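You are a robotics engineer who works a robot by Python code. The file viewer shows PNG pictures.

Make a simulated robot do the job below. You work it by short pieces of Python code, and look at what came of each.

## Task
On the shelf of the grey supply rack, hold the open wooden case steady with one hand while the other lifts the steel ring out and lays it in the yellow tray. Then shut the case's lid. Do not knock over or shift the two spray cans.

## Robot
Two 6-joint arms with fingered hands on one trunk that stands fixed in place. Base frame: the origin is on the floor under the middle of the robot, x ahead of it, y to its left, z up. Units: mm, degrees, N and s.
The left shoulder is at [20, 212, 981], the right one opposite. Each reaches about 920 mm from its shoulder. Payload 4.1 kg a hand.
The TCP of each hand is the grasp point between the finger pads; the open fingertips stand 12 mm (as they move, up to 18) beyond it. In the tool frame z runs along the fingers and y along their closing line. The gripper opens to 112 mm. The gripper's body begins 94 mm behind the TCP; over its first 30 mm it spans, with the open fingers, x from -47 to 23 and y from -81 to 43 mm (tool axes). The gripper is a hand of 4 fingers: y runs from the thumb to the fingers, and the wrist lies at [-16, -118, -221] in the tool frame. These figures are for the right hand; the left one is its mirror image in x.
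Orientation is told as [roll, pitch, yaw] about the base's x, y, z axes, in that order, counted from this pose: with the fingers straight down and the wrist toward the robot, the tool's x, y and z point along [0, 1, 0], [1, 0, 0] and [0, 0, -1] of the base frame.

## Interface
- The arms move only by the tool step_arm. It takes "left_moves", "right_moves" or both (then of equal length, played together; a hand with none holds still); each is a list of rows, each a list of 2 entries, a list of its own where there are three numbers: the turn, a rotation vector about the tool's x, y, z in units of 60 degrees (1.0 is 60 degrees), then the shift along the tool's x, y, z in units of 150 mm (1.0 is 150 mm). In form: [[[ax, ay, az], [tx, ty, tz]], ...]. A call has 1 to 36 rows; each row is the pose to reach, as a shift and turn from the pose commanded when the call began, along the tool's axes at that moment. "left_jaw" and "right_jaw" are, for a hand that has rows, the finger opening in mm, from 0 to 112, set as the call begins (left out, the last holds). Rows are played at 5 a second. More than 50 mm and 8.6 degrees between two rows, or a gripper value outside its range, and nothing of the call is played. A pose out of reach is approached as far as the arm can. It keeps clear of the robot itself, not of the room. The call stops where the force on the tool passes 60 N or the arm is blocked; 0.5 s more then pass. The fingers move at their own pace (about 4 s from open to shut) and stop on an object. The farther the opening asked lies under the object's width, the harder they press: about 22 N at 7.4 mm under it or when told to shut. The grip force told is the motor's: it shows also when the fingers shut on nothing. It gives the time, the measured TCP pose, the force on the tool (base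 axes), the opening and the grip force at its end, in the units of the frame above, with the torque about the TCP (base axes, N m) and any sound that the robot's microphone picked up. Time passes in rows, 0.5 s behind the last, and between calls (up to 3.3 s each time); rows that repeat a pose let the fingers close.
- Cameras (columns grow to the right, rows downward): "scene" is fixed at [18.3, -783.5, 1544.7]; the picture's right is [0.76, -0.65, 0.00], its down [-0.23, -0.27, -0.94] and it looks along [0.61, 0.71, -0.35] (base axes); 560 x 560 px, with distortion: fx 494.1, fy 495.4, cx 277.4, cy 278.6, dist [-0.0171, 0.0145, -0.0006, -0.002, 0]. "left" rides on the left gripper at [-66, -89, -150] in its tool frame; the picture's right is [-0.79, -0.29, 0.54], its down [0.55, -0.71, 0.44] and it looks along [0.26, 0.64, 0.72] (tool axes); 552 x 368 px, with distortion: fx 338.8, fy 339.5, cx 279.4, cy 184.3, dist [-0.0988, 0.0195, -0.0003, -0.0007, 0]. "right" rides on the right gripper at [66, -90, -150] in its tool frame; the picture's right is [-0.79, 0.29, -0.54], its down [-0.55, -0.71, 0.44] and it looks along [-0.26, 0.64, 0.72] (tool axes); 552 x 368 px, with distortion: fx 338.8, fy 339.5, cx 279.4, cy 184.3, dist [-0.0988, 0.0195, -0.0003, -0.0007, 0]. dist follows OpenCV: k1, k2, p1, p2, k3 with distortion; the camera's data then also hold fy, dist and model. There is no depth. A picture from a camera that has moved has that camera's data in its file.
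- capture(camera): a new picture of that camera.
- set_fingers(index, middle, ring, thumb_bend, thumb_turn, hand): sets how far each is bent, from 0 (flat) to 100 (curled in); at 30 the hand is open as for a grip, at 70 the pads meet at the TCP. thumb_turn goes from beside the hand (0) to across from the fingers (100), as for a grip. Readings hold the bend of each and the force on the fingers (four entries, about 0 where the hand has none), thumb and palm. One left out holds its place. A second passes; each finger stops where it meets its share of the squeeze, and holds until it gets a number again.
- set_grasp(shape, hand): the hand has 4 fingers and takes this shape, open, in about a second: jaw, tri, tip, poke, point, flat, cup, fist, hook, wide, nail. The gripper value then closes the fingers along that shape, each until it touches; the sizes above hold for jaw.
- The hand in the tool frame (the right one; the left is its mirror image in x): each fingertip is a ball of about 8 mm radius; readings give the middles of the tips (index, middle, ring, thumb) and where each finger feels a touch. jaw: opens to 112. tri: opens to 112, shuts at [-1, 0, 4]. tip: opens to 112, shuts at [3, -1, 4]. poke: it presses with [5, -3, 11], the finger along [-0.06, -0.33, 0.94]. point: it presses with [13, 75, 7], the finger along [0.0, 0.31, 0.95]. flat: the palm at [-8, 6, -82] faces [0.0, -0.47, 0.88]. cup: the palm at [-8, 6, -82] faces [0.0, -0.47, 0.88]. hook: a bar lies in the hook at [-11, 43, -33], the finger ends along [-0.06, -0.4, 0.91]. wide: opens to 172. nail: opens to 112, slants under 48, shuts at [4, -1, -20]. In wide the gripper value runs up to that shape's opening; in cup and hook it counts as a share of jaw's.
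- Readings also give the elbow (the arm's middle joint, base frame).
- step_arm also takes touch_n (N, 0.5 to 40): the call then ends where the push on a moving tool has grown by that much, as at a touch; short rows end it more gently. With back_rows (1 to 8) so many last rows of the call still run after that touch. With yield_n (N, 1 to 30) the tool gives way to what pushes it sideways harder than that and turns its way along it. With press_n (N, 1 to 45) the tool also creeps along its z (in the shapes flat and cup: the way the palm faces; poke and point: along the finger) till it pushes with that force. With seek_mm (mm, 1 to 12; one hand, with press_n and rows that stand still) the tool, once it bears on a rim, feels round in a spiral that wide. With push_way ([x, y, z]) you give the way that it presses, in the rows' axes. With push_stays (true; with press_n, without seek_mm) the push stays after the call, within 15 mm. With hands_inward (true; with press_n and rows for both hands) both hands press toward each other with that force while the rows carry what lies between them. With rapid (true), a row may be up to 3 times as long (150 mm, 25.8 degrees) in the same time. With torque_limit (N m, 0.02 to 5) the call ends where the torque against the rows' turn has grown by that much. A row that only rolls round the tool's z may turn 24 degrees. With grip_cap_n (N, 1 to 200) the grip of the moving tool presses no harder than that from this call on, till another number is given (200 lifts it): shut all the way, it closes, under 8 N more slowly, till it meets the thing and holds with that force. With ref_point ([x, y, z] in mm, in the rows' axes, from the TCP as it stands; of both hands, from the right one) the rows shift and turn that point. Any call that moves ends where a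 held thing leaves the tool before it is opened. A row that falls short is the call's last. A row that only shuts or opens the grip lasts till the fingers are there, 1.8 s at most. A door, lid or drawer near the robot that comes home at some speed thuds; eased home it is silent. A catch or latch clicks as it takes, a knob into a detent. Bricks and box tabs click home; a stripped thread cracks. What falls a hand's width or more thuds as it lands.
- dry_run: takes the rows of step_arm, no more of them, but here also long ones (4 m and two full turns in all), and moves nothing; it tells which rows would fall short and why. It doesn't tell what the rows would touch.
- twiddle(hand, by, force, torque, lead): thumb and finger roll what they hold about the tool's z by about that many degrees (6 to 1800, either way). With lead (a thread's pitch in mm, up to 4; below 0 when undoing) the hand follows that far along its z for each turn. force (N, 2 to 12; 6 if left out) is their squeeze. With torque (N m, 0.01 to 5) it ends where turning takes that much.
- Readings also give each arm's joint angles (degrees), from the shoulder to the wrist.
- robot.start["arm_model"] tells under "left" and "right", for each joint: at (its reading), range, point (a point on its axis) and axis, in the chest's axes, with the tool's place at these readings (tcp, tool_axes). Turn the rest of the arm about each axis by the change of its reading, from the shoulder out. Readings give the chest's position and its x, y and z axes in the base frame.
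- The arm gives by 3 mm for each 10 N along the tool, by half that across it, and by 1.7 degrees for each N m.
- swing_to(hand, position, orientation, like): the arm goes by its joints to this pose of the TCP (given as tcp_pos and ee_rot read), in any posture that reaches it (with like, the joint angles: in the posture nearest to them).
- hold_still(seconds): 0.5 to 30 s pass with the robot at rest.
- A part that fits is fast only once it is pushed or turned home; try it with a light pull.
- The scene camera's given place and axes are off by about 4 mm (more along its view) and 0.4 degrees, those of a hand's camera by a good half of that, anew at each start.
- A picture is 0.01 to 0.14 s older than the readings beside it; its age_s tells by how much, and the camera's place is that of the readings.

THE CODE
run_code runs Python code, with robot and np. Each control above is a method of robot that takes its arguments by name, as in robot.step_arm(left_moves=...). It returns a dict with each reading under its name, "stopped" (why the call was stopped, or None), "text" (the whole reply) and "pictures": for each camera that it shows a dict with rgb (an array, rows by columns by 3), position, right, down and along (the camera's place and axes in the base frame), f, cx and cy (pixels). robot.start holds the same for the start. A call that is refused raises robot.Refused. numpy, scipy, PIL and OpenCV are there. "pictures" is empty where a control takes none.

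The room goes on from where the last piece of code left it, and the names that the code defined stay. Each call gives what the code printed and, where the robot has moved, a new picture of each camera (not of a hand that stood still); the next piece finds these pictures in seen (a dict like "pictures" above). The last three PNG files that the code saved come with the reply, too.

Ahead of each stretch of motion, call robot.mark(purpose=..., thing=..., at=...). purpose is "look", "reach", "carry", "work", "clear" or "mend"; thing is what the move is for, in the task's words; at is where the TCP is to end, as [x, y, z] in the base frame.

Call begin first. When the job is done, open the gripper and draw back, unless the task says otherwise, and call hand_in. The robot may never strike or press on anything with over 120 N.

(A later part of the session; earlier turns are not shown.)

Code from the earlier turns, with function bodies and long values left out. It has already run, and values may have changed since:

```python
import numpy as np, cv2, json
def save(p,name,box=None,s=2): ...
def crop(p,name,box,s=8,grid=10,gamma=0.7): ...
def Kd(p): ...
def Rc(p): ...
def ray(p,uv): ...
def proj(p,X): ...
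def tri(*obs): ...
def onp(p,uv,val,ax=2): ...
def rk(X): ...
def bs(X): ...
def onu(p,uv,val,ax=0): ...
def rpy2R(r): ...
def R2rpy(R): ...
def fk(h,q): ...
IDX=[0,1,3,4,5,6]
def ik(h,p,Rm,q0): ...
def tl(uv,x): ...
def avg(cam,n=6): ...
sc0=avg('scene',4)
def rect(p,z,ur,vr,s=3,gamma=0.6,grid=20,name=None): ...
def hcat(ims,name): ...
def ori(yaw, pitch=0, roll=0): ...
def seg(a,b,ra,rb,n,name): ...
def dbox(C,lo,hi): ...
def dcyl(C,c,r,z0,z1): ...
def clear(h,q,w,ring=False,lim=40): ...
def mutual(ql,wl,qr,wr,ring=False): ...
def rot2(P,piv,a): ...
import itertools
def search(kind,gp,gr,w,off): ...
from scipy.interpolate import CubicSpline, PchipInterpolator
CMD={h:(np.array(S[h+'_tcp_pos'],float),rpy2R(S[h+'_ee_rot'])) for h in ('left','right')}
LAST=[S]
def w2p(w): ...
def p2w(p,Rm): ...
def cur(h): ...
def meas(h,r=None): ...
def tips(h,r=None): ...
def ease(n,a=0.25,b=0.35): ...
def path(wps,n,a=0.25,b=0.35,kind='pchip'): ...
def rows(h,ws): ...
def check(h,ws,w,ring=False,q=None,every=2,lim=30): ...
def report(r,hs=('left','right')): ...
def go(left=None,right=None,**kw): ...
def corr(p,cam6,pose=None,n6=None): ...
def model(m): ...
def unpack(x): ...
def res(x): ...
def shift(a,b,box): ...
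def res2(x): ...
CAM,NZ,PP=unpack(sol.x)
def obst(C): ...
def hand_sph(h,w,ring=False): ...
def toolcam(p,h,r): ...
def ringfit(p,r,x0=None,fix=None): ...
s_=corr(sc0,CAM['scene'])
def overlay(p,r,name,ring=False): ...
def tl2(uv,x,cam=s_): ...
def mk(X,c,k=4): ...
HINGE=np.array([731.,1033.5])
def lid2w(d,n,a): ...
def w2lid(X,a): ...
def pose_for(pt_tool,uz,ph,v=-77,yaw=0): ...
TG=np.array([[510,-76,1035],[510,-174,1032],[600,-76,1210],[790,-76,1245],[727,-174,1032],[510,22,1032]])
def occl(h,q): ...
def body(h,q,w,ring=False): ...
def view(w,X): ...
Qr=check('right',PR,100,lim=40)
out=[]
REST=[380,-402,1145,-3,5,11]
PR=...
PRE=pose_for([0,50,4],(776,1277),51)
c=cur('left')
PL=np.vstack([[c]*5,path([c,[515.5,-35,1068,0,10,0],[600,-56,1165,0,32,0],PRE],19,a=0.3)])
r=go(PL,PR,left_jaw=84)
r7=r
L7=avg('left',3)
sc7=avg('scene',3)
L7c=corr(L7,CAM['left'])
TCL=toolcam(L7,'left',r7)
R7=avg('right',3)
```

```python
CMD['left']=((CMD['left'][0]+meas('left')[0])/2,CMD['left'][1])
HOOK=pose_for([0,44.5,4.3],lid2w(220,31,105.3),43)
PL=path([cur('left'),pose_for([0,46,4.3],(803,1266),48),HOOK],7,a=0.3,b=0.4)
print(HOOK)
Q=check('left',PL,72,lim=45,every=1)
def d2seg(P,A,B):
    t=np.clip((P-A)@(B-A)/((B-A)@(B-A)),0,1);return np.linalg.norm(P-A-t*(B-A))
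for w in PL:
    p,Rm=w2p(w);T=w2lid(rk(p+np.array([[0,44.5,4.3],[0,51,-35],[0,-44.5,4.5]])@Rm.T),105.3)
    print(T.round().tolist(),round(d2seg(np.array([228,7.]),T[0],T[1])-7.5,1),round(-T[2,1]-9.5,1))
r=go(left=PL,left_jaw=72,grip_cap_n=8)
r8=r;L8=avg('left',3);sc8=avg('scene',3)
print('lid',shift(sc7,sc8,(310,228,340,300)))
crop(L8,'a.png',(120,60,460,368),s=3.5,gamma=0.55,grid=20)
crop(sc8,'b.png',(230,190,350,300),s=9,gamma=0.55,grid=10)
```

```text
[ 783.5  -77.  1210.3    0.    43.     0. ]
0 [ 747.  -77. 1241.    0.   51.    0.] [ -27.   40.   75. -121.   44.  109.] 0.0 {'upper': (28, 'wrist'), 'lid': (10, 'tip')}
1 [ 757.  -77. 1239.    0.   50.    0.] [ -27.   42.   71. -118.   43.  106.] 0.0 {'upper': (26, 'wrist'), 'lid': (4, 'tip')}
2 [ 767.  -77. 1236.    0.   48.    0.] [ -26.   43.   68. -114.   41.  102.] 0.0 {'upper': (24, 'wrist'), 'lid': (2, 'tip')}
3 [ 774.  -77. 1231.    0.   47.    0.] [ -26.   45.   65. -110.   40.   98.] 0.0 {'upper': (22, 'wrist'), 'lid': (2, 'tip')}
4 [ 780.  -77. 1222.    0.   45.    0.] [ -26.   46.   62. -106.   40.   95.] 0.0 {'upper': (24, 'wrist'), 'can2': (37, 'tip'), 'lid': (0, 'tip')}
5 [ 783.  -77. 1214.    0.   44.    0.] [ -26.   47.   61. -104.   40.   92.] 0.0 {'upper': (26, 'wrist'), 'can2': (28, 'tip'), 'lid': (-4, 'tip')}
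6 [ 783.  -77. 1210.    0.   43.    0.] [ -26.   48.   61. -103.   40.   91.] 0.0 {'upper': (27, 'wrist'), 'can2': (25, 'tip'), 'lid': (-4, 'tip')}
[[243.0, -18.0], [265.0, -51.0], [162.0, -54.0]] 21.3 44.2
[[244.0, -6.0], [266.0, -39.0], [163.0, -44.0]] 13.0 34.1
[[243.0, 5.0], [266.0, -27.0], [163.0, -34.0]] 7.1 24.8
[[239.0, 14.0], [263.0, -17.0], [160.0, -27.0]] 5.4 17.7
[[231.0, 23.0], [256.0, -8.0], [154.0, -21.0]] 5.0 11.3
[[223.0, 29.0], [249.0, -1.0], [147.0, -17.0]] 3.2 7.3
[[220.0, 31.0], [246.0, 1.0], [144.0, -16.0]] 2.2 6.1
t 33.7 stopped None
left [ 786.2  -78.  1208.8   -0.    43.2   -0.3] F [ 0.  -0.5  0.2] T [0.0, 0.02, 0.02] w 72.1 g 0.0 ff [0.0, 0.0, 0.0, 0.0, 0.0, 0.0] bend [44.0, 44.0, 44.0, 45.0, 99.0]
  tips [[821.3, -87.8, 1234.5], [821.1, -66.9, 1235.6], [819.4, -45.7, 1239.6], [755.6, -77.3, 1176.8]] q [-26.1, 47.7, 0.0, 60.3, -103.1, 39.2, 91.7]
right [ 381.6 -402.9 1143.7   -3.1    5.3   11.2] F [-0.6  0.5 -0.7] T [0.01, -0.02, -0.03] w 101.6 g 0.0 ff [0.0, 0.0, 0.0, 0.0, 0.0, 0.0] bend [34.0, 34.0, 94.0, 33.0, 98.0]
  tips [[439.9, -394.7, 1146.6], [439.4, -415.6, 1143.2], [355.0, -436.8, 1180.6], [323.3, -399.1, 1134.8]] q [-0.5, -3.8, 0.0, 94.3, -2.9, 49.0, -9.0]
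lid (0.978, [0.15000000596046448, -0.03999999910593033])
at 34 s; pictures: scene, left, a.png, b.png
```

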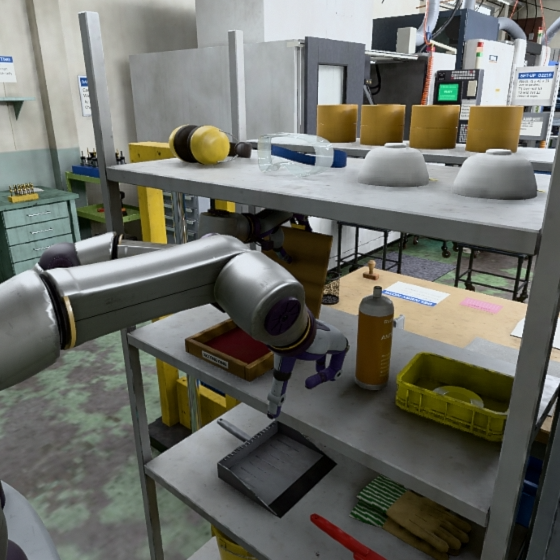

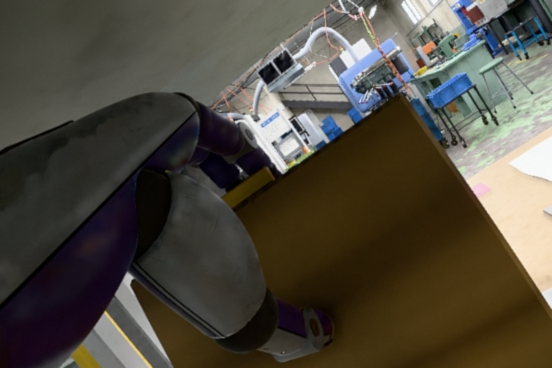

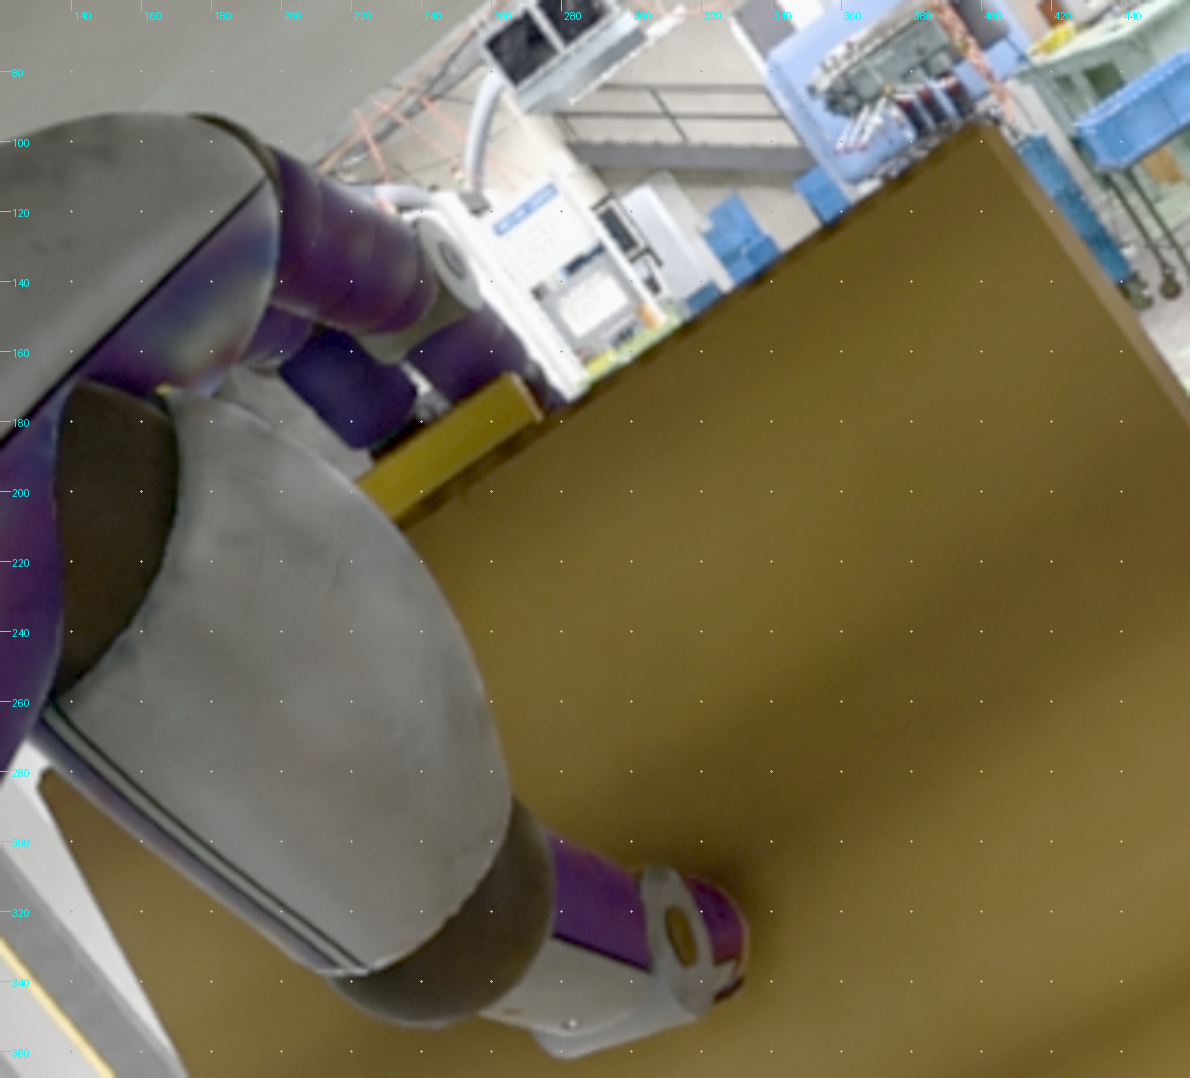

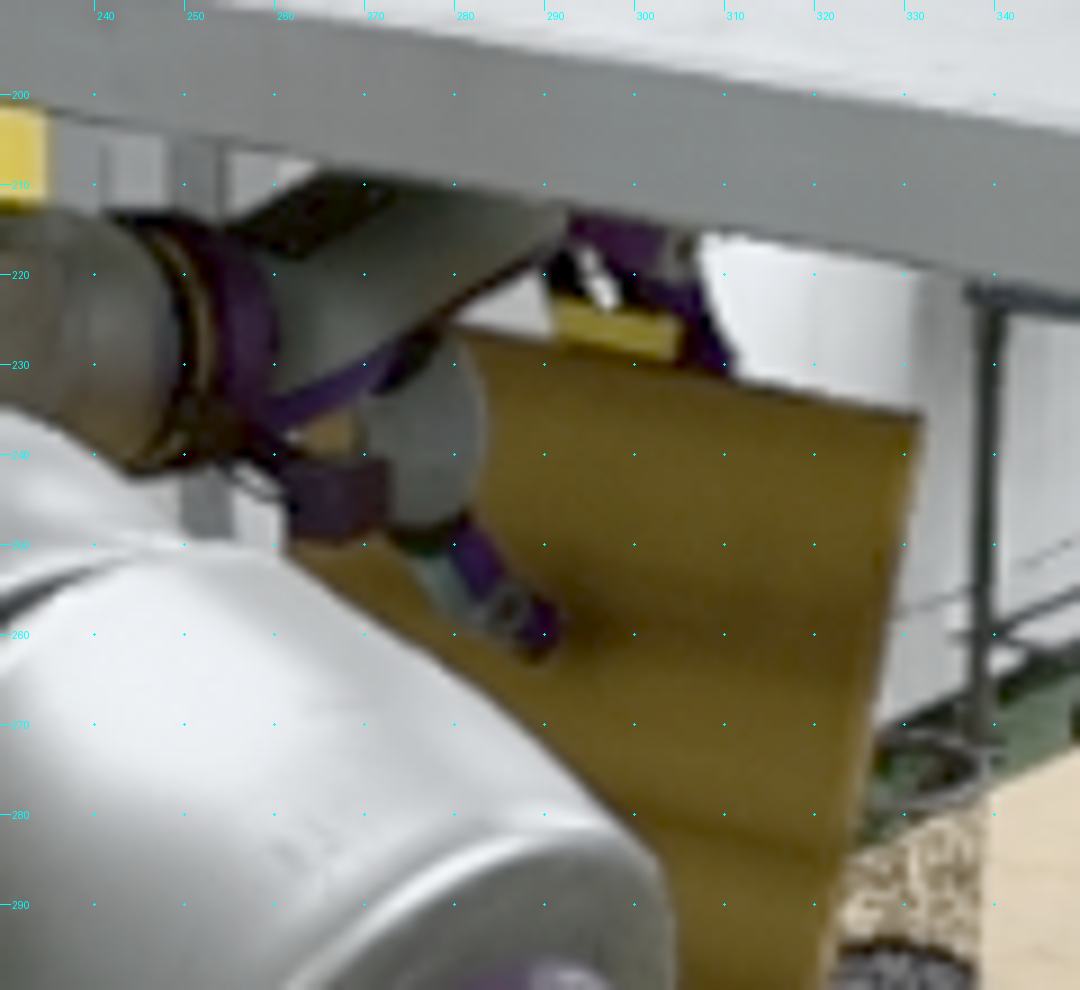

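```python
CMD['left']=((CMD['left'][0]+2*meas('left')[0])/3,CMD['left'][1])
def Cw(w):
    b=np.radians(10+(72-w)*.37);return [0,w/2+8+22*np.sin(b)-7.5*np.cos(b),4.3-22*np.cos(b)-7.5*np.sin(b)]
n=12;PL=[]
for k,s in enumerate(ease(n,0.15,0.25),1):
    a=106.8+(70-106.8)*s;w=max(40,72-5.6*k-2);ph=43+(47-43)*s
    W_=pose_for(Cw(w),lid2w(228.5+3.5*s,5,a),ph,v=-77.5);PL.append(W_)
    p,Rm=w2p(W_);T=w2lid(rk(p+np.array([[0,w/2+8,4.3],[0,-w/2-8,4.5]])@Rm.T),min(a,105.3))
    print(k,round(a,1),round(w),W_,T.round().tolist(),'thumb gap',round(-T[1,1]-9.5,1))
Q=check('left',PL,50,lim=45,every=2)
robot.mark(purpose='work',thing="shut the case's lid",at=bs([515,-77,1045]).round().tolist())
r=go(left=PL,left_jaw=40)
r9=r;L9=avg('left',3);sc9=avg('scene',3);R9=avg('right',3)
print('case shift',shift(R7,R9,(0,60,110,135)))
crop(L9,'a.png',(0,0,552,368),s=2.5,gamma=0.55,grid=20)
crop(sc9,'b.png',(200,190,350,320),s=7,gamma=0.55,grid=10)
crop(R9,'c.png',(0,0,200,140),s=5,gamma=0.6)
```

```text
1 105.3 64 [ 781.6  -77.5 1213.1    0.    43.2    0. ] [[219.0, 26.0], [150.0, -16.0]] thumb gap 6.3
2 102.0 59 [ 770.4  -77.5 1218.1    0.    43.5    0. ] [[217.0, 25.0], [155.0, -17.0]] thumb gap 7.7
3 98.4 53 [ 758.1  -77.5 1222.5    0.    43.9    0. ] [[216.0, 24.0], [161.0, -18.0]] thumb gap 8.8
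4 94.8 48 [ 745.6  -77.5 1226.1    0.    44.3    0. ] [[214.0, 23.0], [166.0, -19.0]] thumb gap 9.5
5 91.2 42 [ 732.9  -77.5 1228.8    0.    44.7    0. ] [[213.0, 21.0], [171.0, -19.0]] thumb gap 9.7
6 87.6 40 [ 719.2  -77.5 1229.8    0.    45.1    0. ] [[212.0, 20.0], [174.0, -21.0]] thumb gap 11.7
7 84.0 40 [ 705.   -77.5 1229.3    0.    45.5    0. ] [[212.0, 19.0], [176.0, -24.0]] thumb gap 14.8
8 80.4 40 [ 690.8  -77.5 1228.     0.    45.9    0. ] [[212.0, 18.0], [178.0, -27.0]] thumb gap 17.8
9 76.9 40 [ 676.7  -77.5 1225.7    0.    46.3    0. ] [[211.0, 17.0], [180.0, -30.0]] thumb gap 20.6
10 73.4 40 [ 663.4  -77.5 1222.7    0.    46.6    0. ] [[211.0, 16.0], [183.0, -33.0]] thumb gap 23.3
11 70.9 40 [ 653.7  -77.5 1220.     0.    46.9    0. ] [[211.0, 15.0], [185.0, -35.0]] thumb gap 25.2
12 70.0 40 [ 650.3  -77.5 1218.9    0.    47.     0. ] [[211.0, 14.0], [185.0, -35.0]] thumb gap 25.9
0 [ 782.  -78. 1213.    0.   43.    0.] [ -26.   47.   61. -103.   40.   91.] 0.0 {'upper': (24, 'wrist'), 'can2': (20, 'tip'), 'lid': (-11, 'tip')}
2 [ 758.  -78. 1223.    0.   44.    0.] [ -28.   43.   68. -107.   42.   96.] 0.0 {'upper': (18, 'wrist'), 'can2': (34, 'tip'), 'lid': (-9, 'tip')}
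4 [ 733.  -78. 1229.    0.   45.    0.] [ -29.   39.   76. -110.   44.  101.] 0.0 {'upper': (15, 'wrist'), 'lid': (18, 'tip')}
6 [ 705.  -78. 1229.    0.   45.    0.] [ -30.   35.   83. -114.   47.  106.] 0.0 {'upper': (18, 'wrist')}
8 [ 677.  -78. 1226.    0.   46.    0.] [ -32.   31.   91. -117.   50.  111.] 0.0 {'upper': (33, 'wrist')}
10 [ 654.  -78. 1220.    0.   47.    0.] [ -33.   29.   97. -119.   53.  115.] 0.0 {}
11 [ 650.  -78. 1219.    0.   47.    0.] [ -33.   29.   98. -119.   53.  116.] 0.0 {}
t 36.4 stopped None
left [ 650.8  -76.7 1219.5    0.3   46.7   -0.5] F [-0.   0.4  0.1] T [0.02, 0.03, -0.03] w 39.4 g 0.0 ff [0.0, 0.0, 0.0, 0.0, 0.0, 0.0] bend [56.0, 56.0, 56.0, 56.0, 100.0]
  tips [[673.5, -86.3, 1234.9], [673.1, -66.1, 1237.1], [670.1, -46.7, 1239.4], [634.2, -76.1, 1196.7]] q [-33.4, 28.5, 0.0, 97.8, -119.0, 53.0, 115.7]
right [ 381.6 -402.8 1143.7   -3.1    5.2   11.3] F [-0.3  0.1 -0.5] T [-0.01, -0.02, 0.02] w 101.6 g 0.1 ff [0.0, 0.1, 0.0, 0.1, 0.0, 0.0] bend [34.0, 34.0, 94.0, 33.0, 98.0]
  tips [[439.9, -394.6, 1146.5], [439.5, -415.5, 1143.1], [355.1, -436.8, 1180.5], [323.3, -399.0, 1134.9]] q [-0.5, -3.8, 0.0, 94.3, -2.8, 49.0, -9.0]
case shift (0.992, [-0.46000000834465027, 0.029999999329447746])
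at 37 s; pictures: scene, left, a.png, b.png, c.png
```

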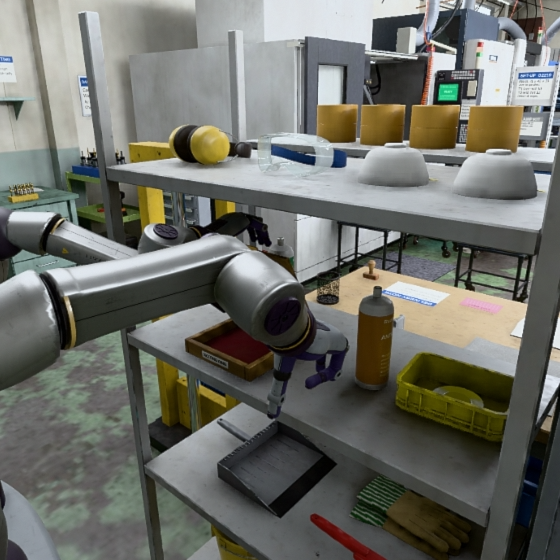

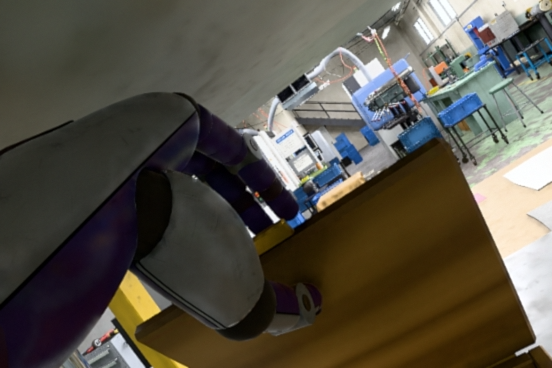

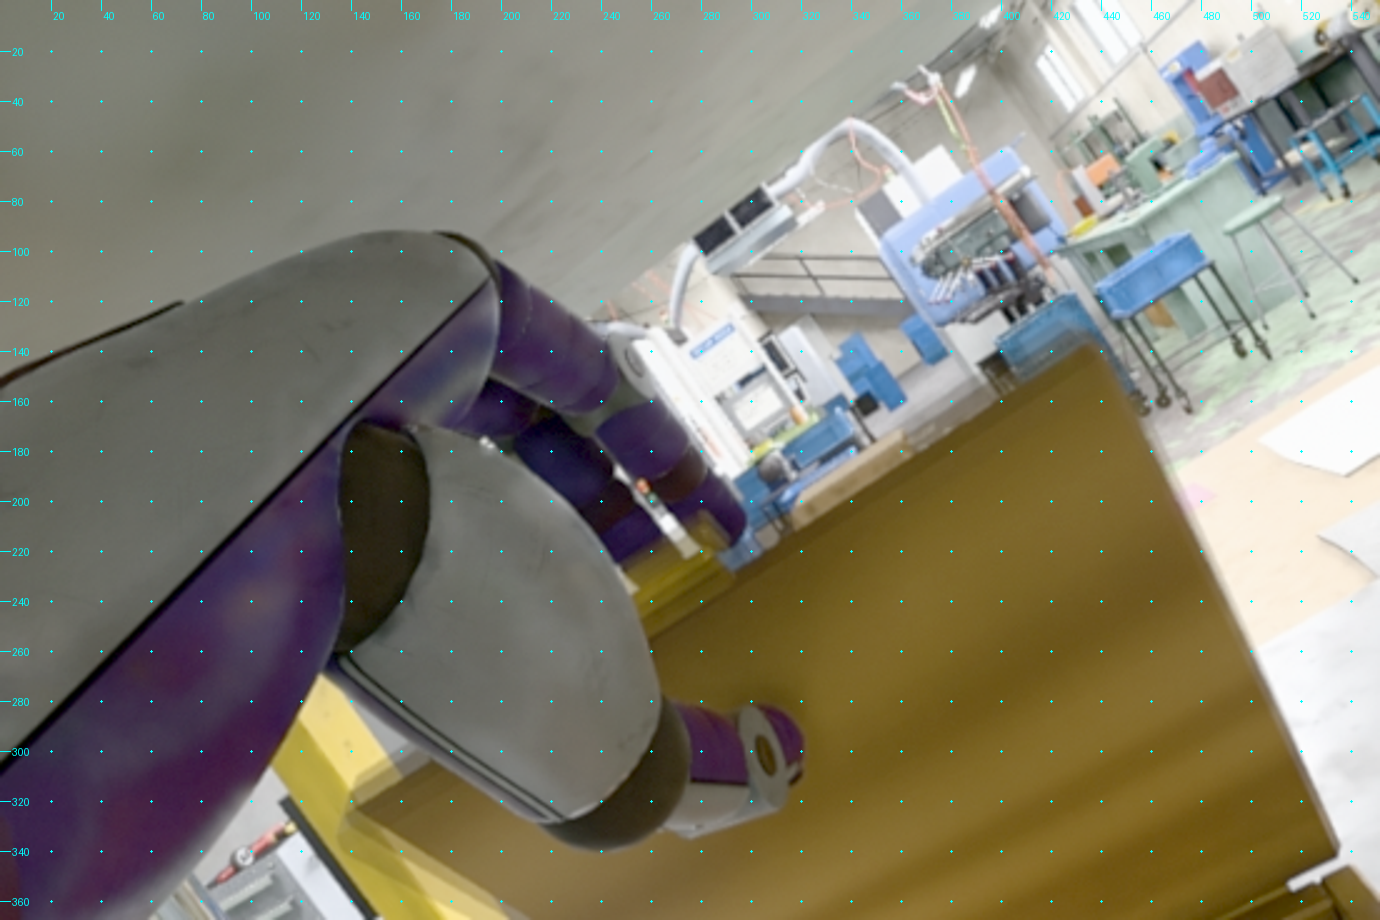

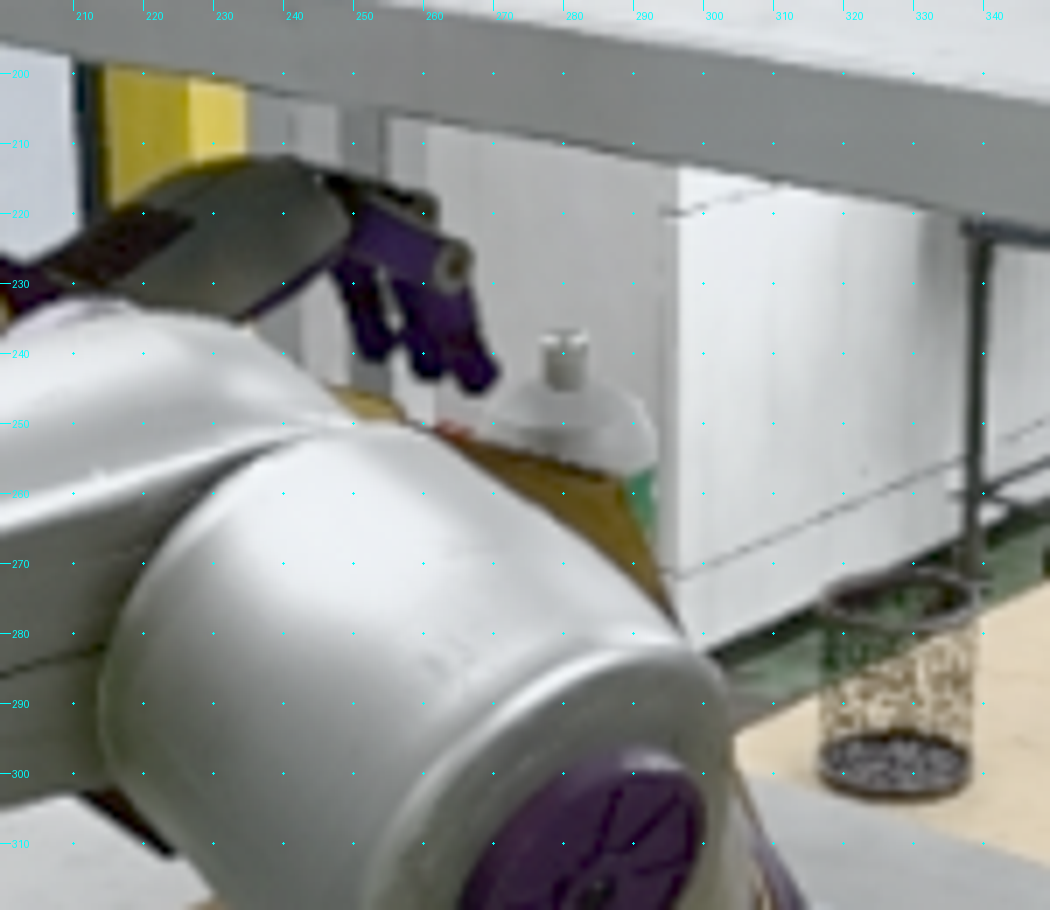

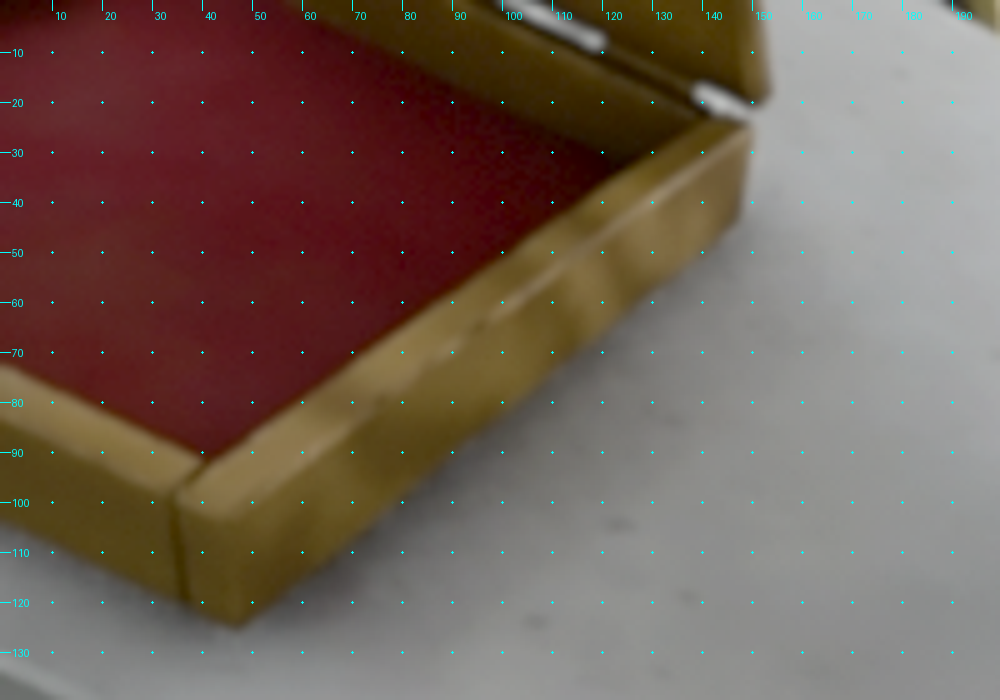

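```python
rr=robot.capture(camera='left');L10=rr['pictures']['left'];sc10=avg('scene',2);L11=robot.capture(camera='left')['pictures']['left']
print(rr['text'],shift(L10,L11,(380,110,480,220)))
crop(L11,'a.png',(120,100,552,368),s=3.2,gamma=0.5,grid=20)
X=onu(s_,(287.5,258),-174,1);print(X,np.degrees(np.arctan2(X[2]-HINGE[1],HINGE[0]-X[0])),np.linalg.norm(X[[0,2]]-HINGE))
t=tips('left')[3];print('thumb',t,[(a,w2lid(t,a)) for a in (60,61,62,63)])
print('green can top',onu(s_,(280,237.5),1204,2))
print(r9['text'])
```

```text
taken (1.0, [0.0, 0.0])
[ 632.1 -174.  1229.9] 63.27842015017842 219.91324058482616
thumb [ 634.2  -76.1 1196.7] [(60, array([189.8,  -2.3])), (61, array([189.7,  -5.6])), (62, array([189.6,  -8.9])), (63, array([189.4, -12.2]))]
green can top [ 810.9   -4.7 1204. ]
time: 36.4
left_tcp_pos: [654.5, 32.9, 1219.5]
left_ee_rot: [-0.5, -46.7, 9.9]
left_force: [-0.1, 0.4, 0.1]
left_wrist_torque: [0.02, 0.03, -0.03]
left_gripper_width: 39.4
left_gripper_force: 0.0
left_shape: jaw
left_bend: [56.0, 56.0, 56.0, 56.0, 100.0]
left_finger forces: [0.0, 0.0, 0.0, 0.0, 0.0, 0.0]
left_fingertips: [[-9.7, 26.7, 6.0], [10.5, 28.1, 4.1], [29.9, 27.8, 0.2], [0.7, -28.0, 3.5]]
left_joint angles: [-33.4, 28.5, 0.0, 97.8, -119.0, 53.0, 115.7]
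left_elbow: [193.5, 208.2, 1311.0]
right_tcp_pos: [443.4, -333.5, 1143.7]
right_ee_rot: [11.3, -5.2, 6.5]
right_force: [-0.3, 0.0, -0.5]
right_wrist_torque: [-0.01, -0.02, 0.02]
right_gripper_width: 101.6
right_gripper_force: 0.1
right_shape: tri
right_bend: [34.0, 34.0, 94.0, 33.0, 98.0]
right_finger forces: [0.0, 0.1, 0.0, 0.1, 0.0, 0.0]
right_fingertips: [[10.6, 57.8, 4.6], [-10.5, 58.2, 3.9], [-27.1, -21.2, -45.1], [-0.1, -58.9, 3.5]]
right_joint angles: [-0.5, -3.8, 0.0, 94.3, -2.8, 49.0, -9.0]
right_elbow: [35.4, -338.4, 1330.1]
left joints allow a turn about the tool's z of: [50.0, -70.0]
chest position: [-1.0, -0.4, 979.9]
chest axes: [[1.0, 0.0, 0.0], [0.0, 1.0, -0.0001], [0.0, 0.0001, 1.0]]
at 37 s; pictures: a.png
```

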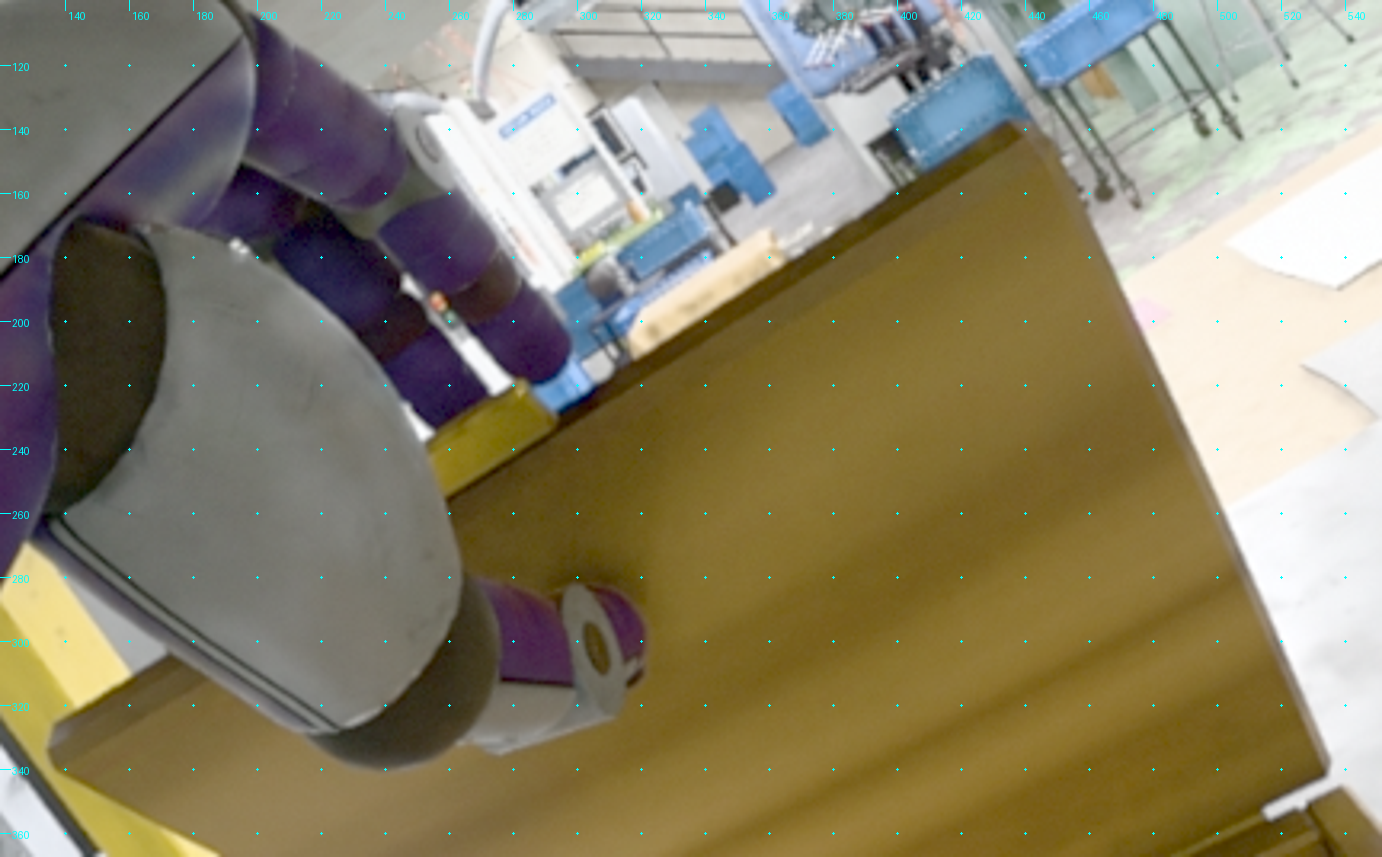

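```python
CMD['left']=((CMD['left'][0]+meas('left')[0])/2,CMD['left'][1])
TH=[0,-28,3.5];PL=[]
dfun=PchipInterpolator([-2,3,10,25,45,62],[234,233.5,224,211,199,189.6])
for s in ease(22,0.15,0.4):
    a=62+(-1.2-62)*s;PL.append(pose_for(TH,lid2w(float(dfun(a)),-9,a),47-2*s,v=-77))
    p,Rm=w2p(PL[-1]);print(round(a,1),rk(p+Rm@TH),w2lid(rk(p+Rm@[0,28,4]),a))
Q=check('left',PL,40,lim=30,every=3)
d=robot.dry_run(left_moves=rows('left',PL))['text'];print(d)
if d.startswith('every row'):
    r=go(left=PL)
    r12=r;L12=avg('left',3);sc12=avg('scene',3);R12=avg('right',3)
    crop(L12,'a.png',(0,0,552,368),s=2.5,gamma=0.55,grid=20)
    crop(sc12,'b.png',(150,220,350,400),s=6,gamma=0.55,grid=10)
    crop(R12,'c.png',(0,0,200,140),s=6,gamma=0.6)
```

```text
61.2 [ 631.4  -77.  1195.6] [207.   44.4]
58.8 [ 624.3  -77.  1192.5] [206.  45.]
55.5 [ 614.3  -77.  1187.6] [204.6  45.8]
51.9 [ 603.7  -77.  1181.6] [203.   46.4]
48.4 [ 593.3  -77.  1174.8] [201.4  46.8]
44.8 [ 583.3  -77.  1167.3] [199.8  47. ]
41.2 [ 573.7  -77.  1159.2] [198.2  46.9]
37.6 [ 564.5  -77.  1150.3] [196.6  46.6]
34.0 [ 555.8  -77.  1140.8] [195.1  46.1]
30.4 [ 547.6  -77.  1130.7] [193.7  45.3]
26.8 [ 539.8  -77.  1120.1] [192.6  44.3]
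23.2 [ 532.4  -77.  1108.9] [191.8  43.1]
19.6 [ 525.4  -77.  1097.3] [191.2  41.7]
16.1 [ 519.   -77.  1085.1] [191.  40.]
12.6 [ 513.   -77.  1072.9] [191.2  38.2]
9.3 [ 507.6  -77.  1060.9] [192.1  36.4]
6.3 [ 501.5  -77.  1049.8] [194.7  34.5]
3.7 [ 497.7  -77.  1039.6] [196.   32.9]
1.6 [ 497.1  -77.  1031.1] [195.   31.4]
0.1 [ 497.1  -77.  1024.8] [194.   30.3]
-0.9 [ 497.2  -77.  1020.9] [193.4  29.6]
-1.2 [ 497.3  -77.  1019.6] [193.2  29.4]
0 [ 648.  -77. 1218.    0.   47.    0.] [ -34.   28.   99. -119.   54.  116.] 0.0 {}
3 [ 620.  -77. 1204.    0.   47.    0.] [ -35.   26.  105. -120.   57.  120.] 0.0 {}
6 [ 590.  -77. 1182.    0.   46.    0.] [ -37.   24.  113. -121.   61.  125.] 0.0 {}
9 [ 564.  -77. 1153.    0.   46.    0.] [ -38.   24.  120. -123.   65.  130.] 0.0 {}
12 [ 542.  -77. 1120.    0.   46.    0.] [ -39.   24.  127. -124.   69.  137.] 0.0 {}
15 [ 525.  -77. 1083.    0.   45.    0.] [ -39.   26.  132. -126.   73.  143.] 0.0 {'case': (19, 'ttip')}
18 [ 514.  -77. 1053.    0.   45.    0.] [ -39.   29.  136. -127.   77.  148.] 0.0 {'shelf': (20, 'ttip'), 'case': (3, 'ttip')}
21 [ 515.  -77. 1042.    0.   45.    0.] [ -39.   30.  137. -128.   78.  150.] 0.0 {'shelf': (8, 'ttip'), 'case': (3, 'ttip')}
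every row is in reach
left fingertips at the last pose, as now bent (base frame): [[543.0, 4.0, 1058.0], [540.0, 24.0, 1059.0], [534.0, 43.0, 1062.0], [501.0, 6.0, 1020.0]]
t 41.2 stopped None
left [ 514.3  -76.8 1043.5    0.1   45.2   -0.4] F [-0.7 -0.7  0.2] T [0.01, -0.01, 0.03] w 40.1 g 0.1 ff [0.1, 0.1, 0.0, 0.1, 0.0, 0.0] bend [56.0, 56.0, 56.0, 55.0, 100.0]
  tips [[537.3, -86.5, 1058.3], [537.0, -66.3, 1060.5], [534.1, -46.9, 1062.9], [497.0, -76.2, 1021.2]] q [-38.7, 30.1, 0.0, 137.1, -128.4, 77.9, 150.5]
right [ 381.6 -403.  1143.6   -3.1    5.2   11.3] F [ 0.9  0.3 -0.1] T [-0.01, -0.01, 0.01] w 101.6 g 0.0 ff [0.0, 0.0, 0.0, 0.0, 0.0, 0.0] bend [34.0, 34.0, 94.0, 33.0, 98.0]
  tips [[439.9, -394.8, 1146.4], [439.5, -415.7, 1143.0], [355.1, -437.0, 1180.4], [323.4, -399.2, 1134.8]] q [-0.5, -3.8, 0.0, 94.3, -2.9, 49.0, -9.0]
heard thud
at 41 s; pictures: scene, left, a.png, b.png, c.png
```

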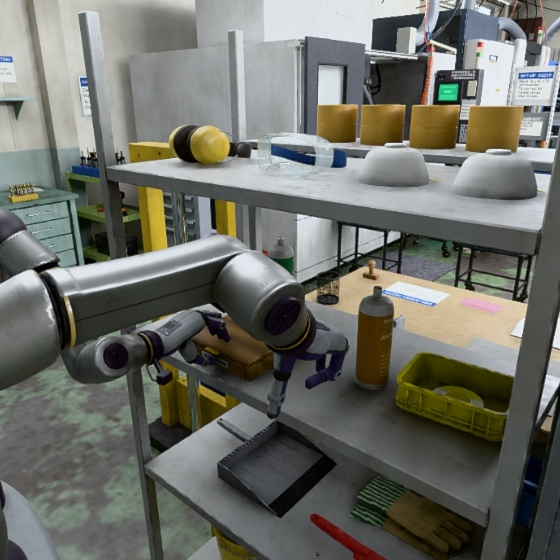

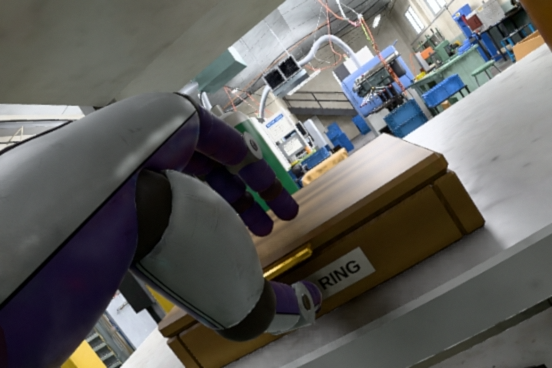

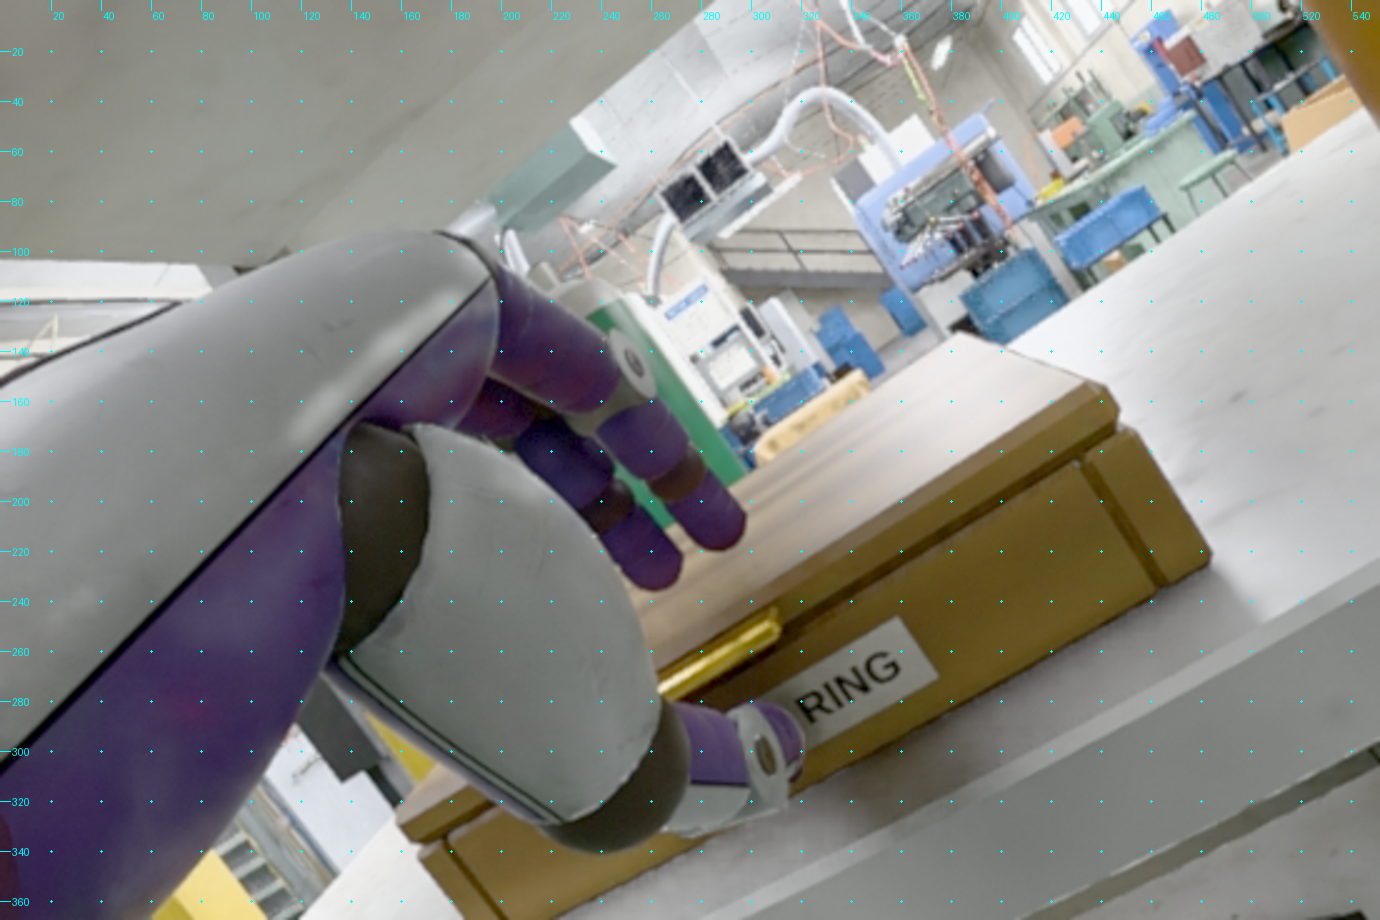

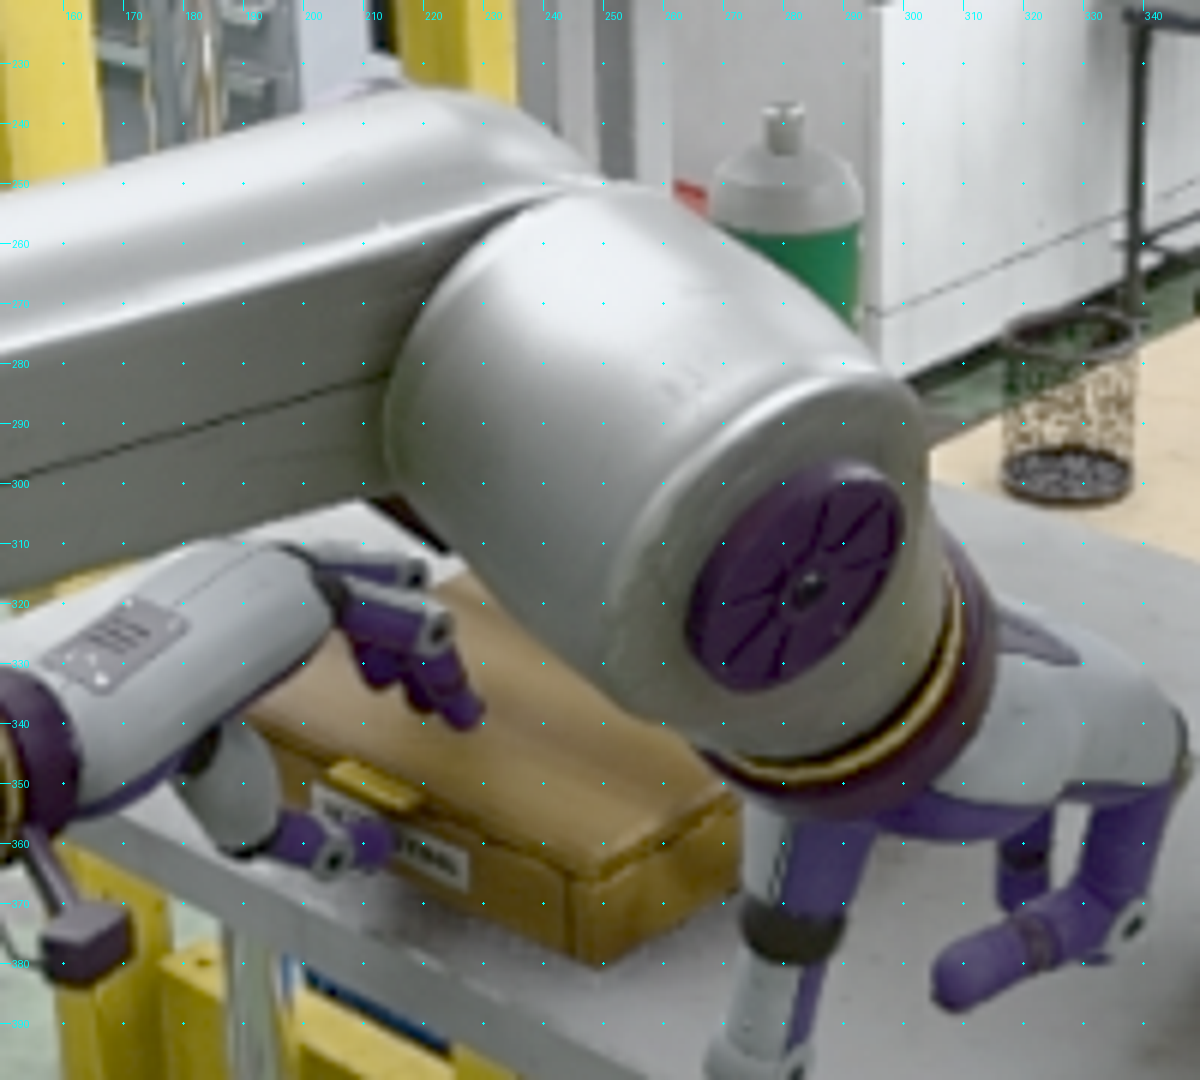

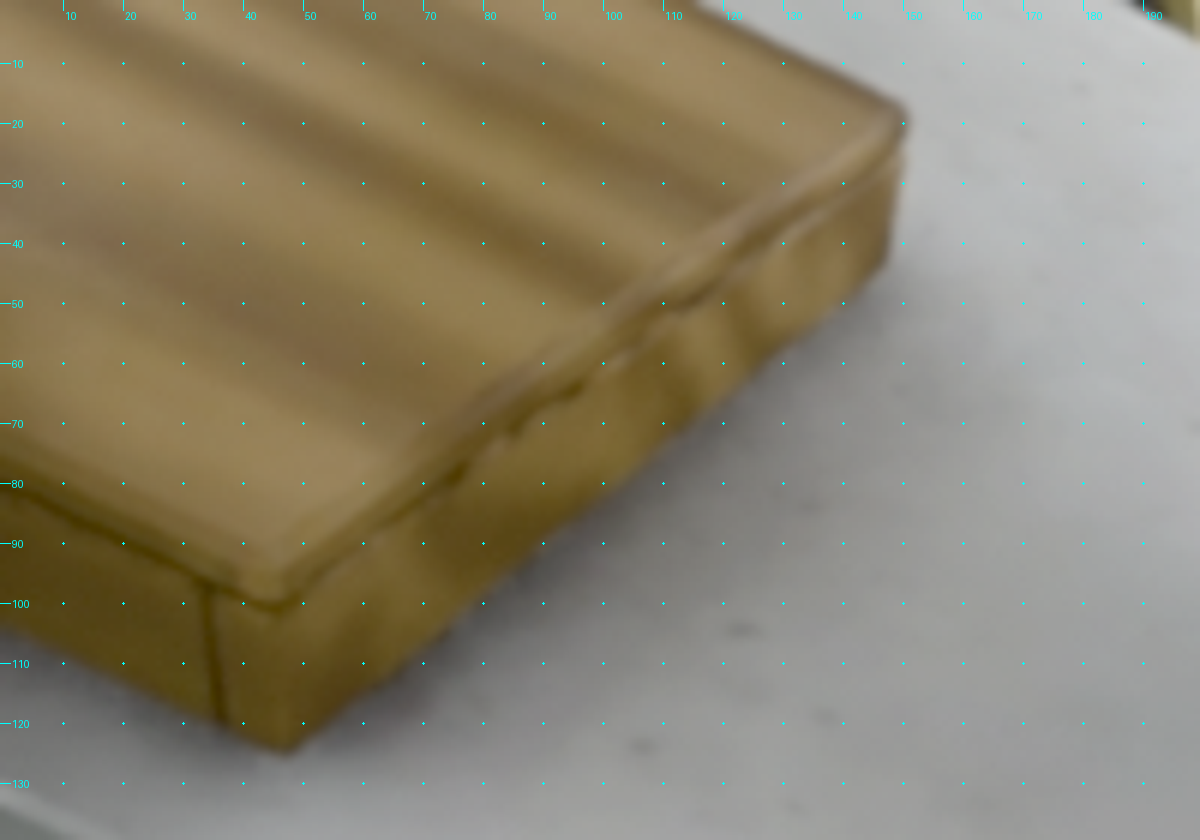

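```python
CMD['left']=((CMD['left'][0]+meas('left')[0])/2,CMD['left'][1])
END=[385,0,1160,-6,8,0]
PL=path([cur('left'),[492,-76,1060,0,40,0],[445,-50,1105,-2,24,0],END],13,a=0.25)
Q=check('left',PL,70,lim=30,every=2);print([mutual(q,112,np.array(LAST[0]['right_joint angles']),100)[0] for q in Q])
d=robot.dry_run(left_moves=rows('left',PL))['text'];print(d)
if d.startswith('every row'):
    robot.mark(purpose='clear',thing="case's lid",at=bs(END[:3]).round().tolist())
    r=go(left=PL,left_jaw=112)
    L13=avg('left',3);sc13=avg('scene',3);R13=avg('right',3)
    print('orange can',shift(sc0,sc13,(352,285,396,395)),'tray',shift(sc0,sc13,(392,398,500,445)),'green can',shift(sc10,sc13,(271,232,292,250)),'case',shift(sc0,sc13,(195,357,262,386)))
    crop(L13,'a.png',(0,0,552,368),s=2.5,gamma=0.6,grid=0)
    crop(sc13,'b.png',(170,220,530,460),s=3.8,gamma=0.6,grid=0)
    X,e=tri((corr(L12,CAM['left']),(214,107)),(s_,(280,237.5)));print('green can top',rk(X),e)
    for uv in [(228,85),(250,108),(268,125)]:
        o,v=ray(PP['L0'],uv);o=rk(o)[:2];v=rk(v)[:2];v/=np.linalg.norm(v);dd=rk(X)[:2]-o;print('start-picture edge to present axis',round(v[0]*dd[1]-v[1]*dd[0],1))
```

```text
0 [ 511.  -77. 1046.   -0.   44.    0.] [ -39.   29.  137. -127.   77.  149.] 0.0 {'shelf': (2, 'ttip'), 'case': (18, 'ttip')}
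2 [ 487.  -75. 1064.   -0.   39.    0.] [ -44.   24.  136. -117.   70.  142.] 0.0 {'shelf': (27, 'ttip')}
4 [ 463.  -63. 1088.   -1.   30.    0.] [ -48.   17.  133. -103.   61.  128.] 0.0 {}
6 [ 439.  -46. 1111.   -2.   22.    0.] [-52.  11. 129. -87.  57. 112.] 0.0 {}
8 [ 414.  -27. 1134.   -4.   15.    0.] [-55.   6. 124. -71.  58.  96.] 0.0 {}
10 [ 393.   -8. 1153.   -5.   10.    0.] [-57.   3. 120. -60.  62.  85.] 0.0 {}
12 [ 385.   -0. 1160.   -6.    8.    0.] [-57.   2. 118. -56.  64.  81.] 0.0 {}
[226, 224, 224, 224, 218, 217, 218, 223, 230, 239, 248, 255, 257]
every row is in reach
left fingertips at the last pose, as now bent (base frame): [[407.0, 56.0, 1158.0], [406.0, 76.0, 1159.0], [405.0, 96.0, 1163.0], [352.0, 62.0, 1153.0]]
t 44.1 stopped None
left [ 383.5    0.1 1158.7   -6.1    8.    -0.1] F [-0.3  0.1 -1. ] T [0.0, -0.01, 0.01] w 106.6 g 0.0 ff [0.1, 0.0, 0.1, 0.0, 0.0, 0.1] bend [30.0, 30.0, 30.0, 34.0, 97.0]
  tips [[444.1, -18.9, 1163.1], [447.2, 5.0, 1162.6], [450.6, 27.9, 1167.5], [320.1, 6.2, 1147.7]] q [-57.3, 1.5, 0.0, 117.9, -56.5, 63.6, 80.7]
right [ 381.6 -402.9 1143.7   -3.1    5.2   11.3] F [ 0.  -0.4 -0.4] T [0.0, 0.0, 0.02] w 101.6 g 0.1 ff [0.0, 0.0, 0.0, 0.0, 0.1, 0.0] bend [34.0, 34.0, 94.0, 33.0, 98.0]
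  tips [[439.9, -394.7, 1146.5], [439.4, -415.6, 1143.1], [355.0, -436.9, 1180.5], [323.3, -399.1, 1134.9]] q [-0.5, -3.8, 0.0, 94.3, -2.9, 49.0, -9.0]
orange can (1.0, [0.0, -0.009999999776482582]) tray (0.925, [0.07000000029802322, 0.03999999910593033]) green can (0.894, [0.07999999821186066, 0.3100000023841858]) case (0.81, [0.6299999952316284, 0.7699999809265137])
green can top [ 811.9   -4.7 1203.2] [array([-0.6, -0.1]), array([0.3, 0.2])]
start-picture edge to present axis -30.7
start-picture edge to present axis -32.1
start-picture edge to present axis -30.5
at 44 s; pictures: scene, left, a.png, b.png
```

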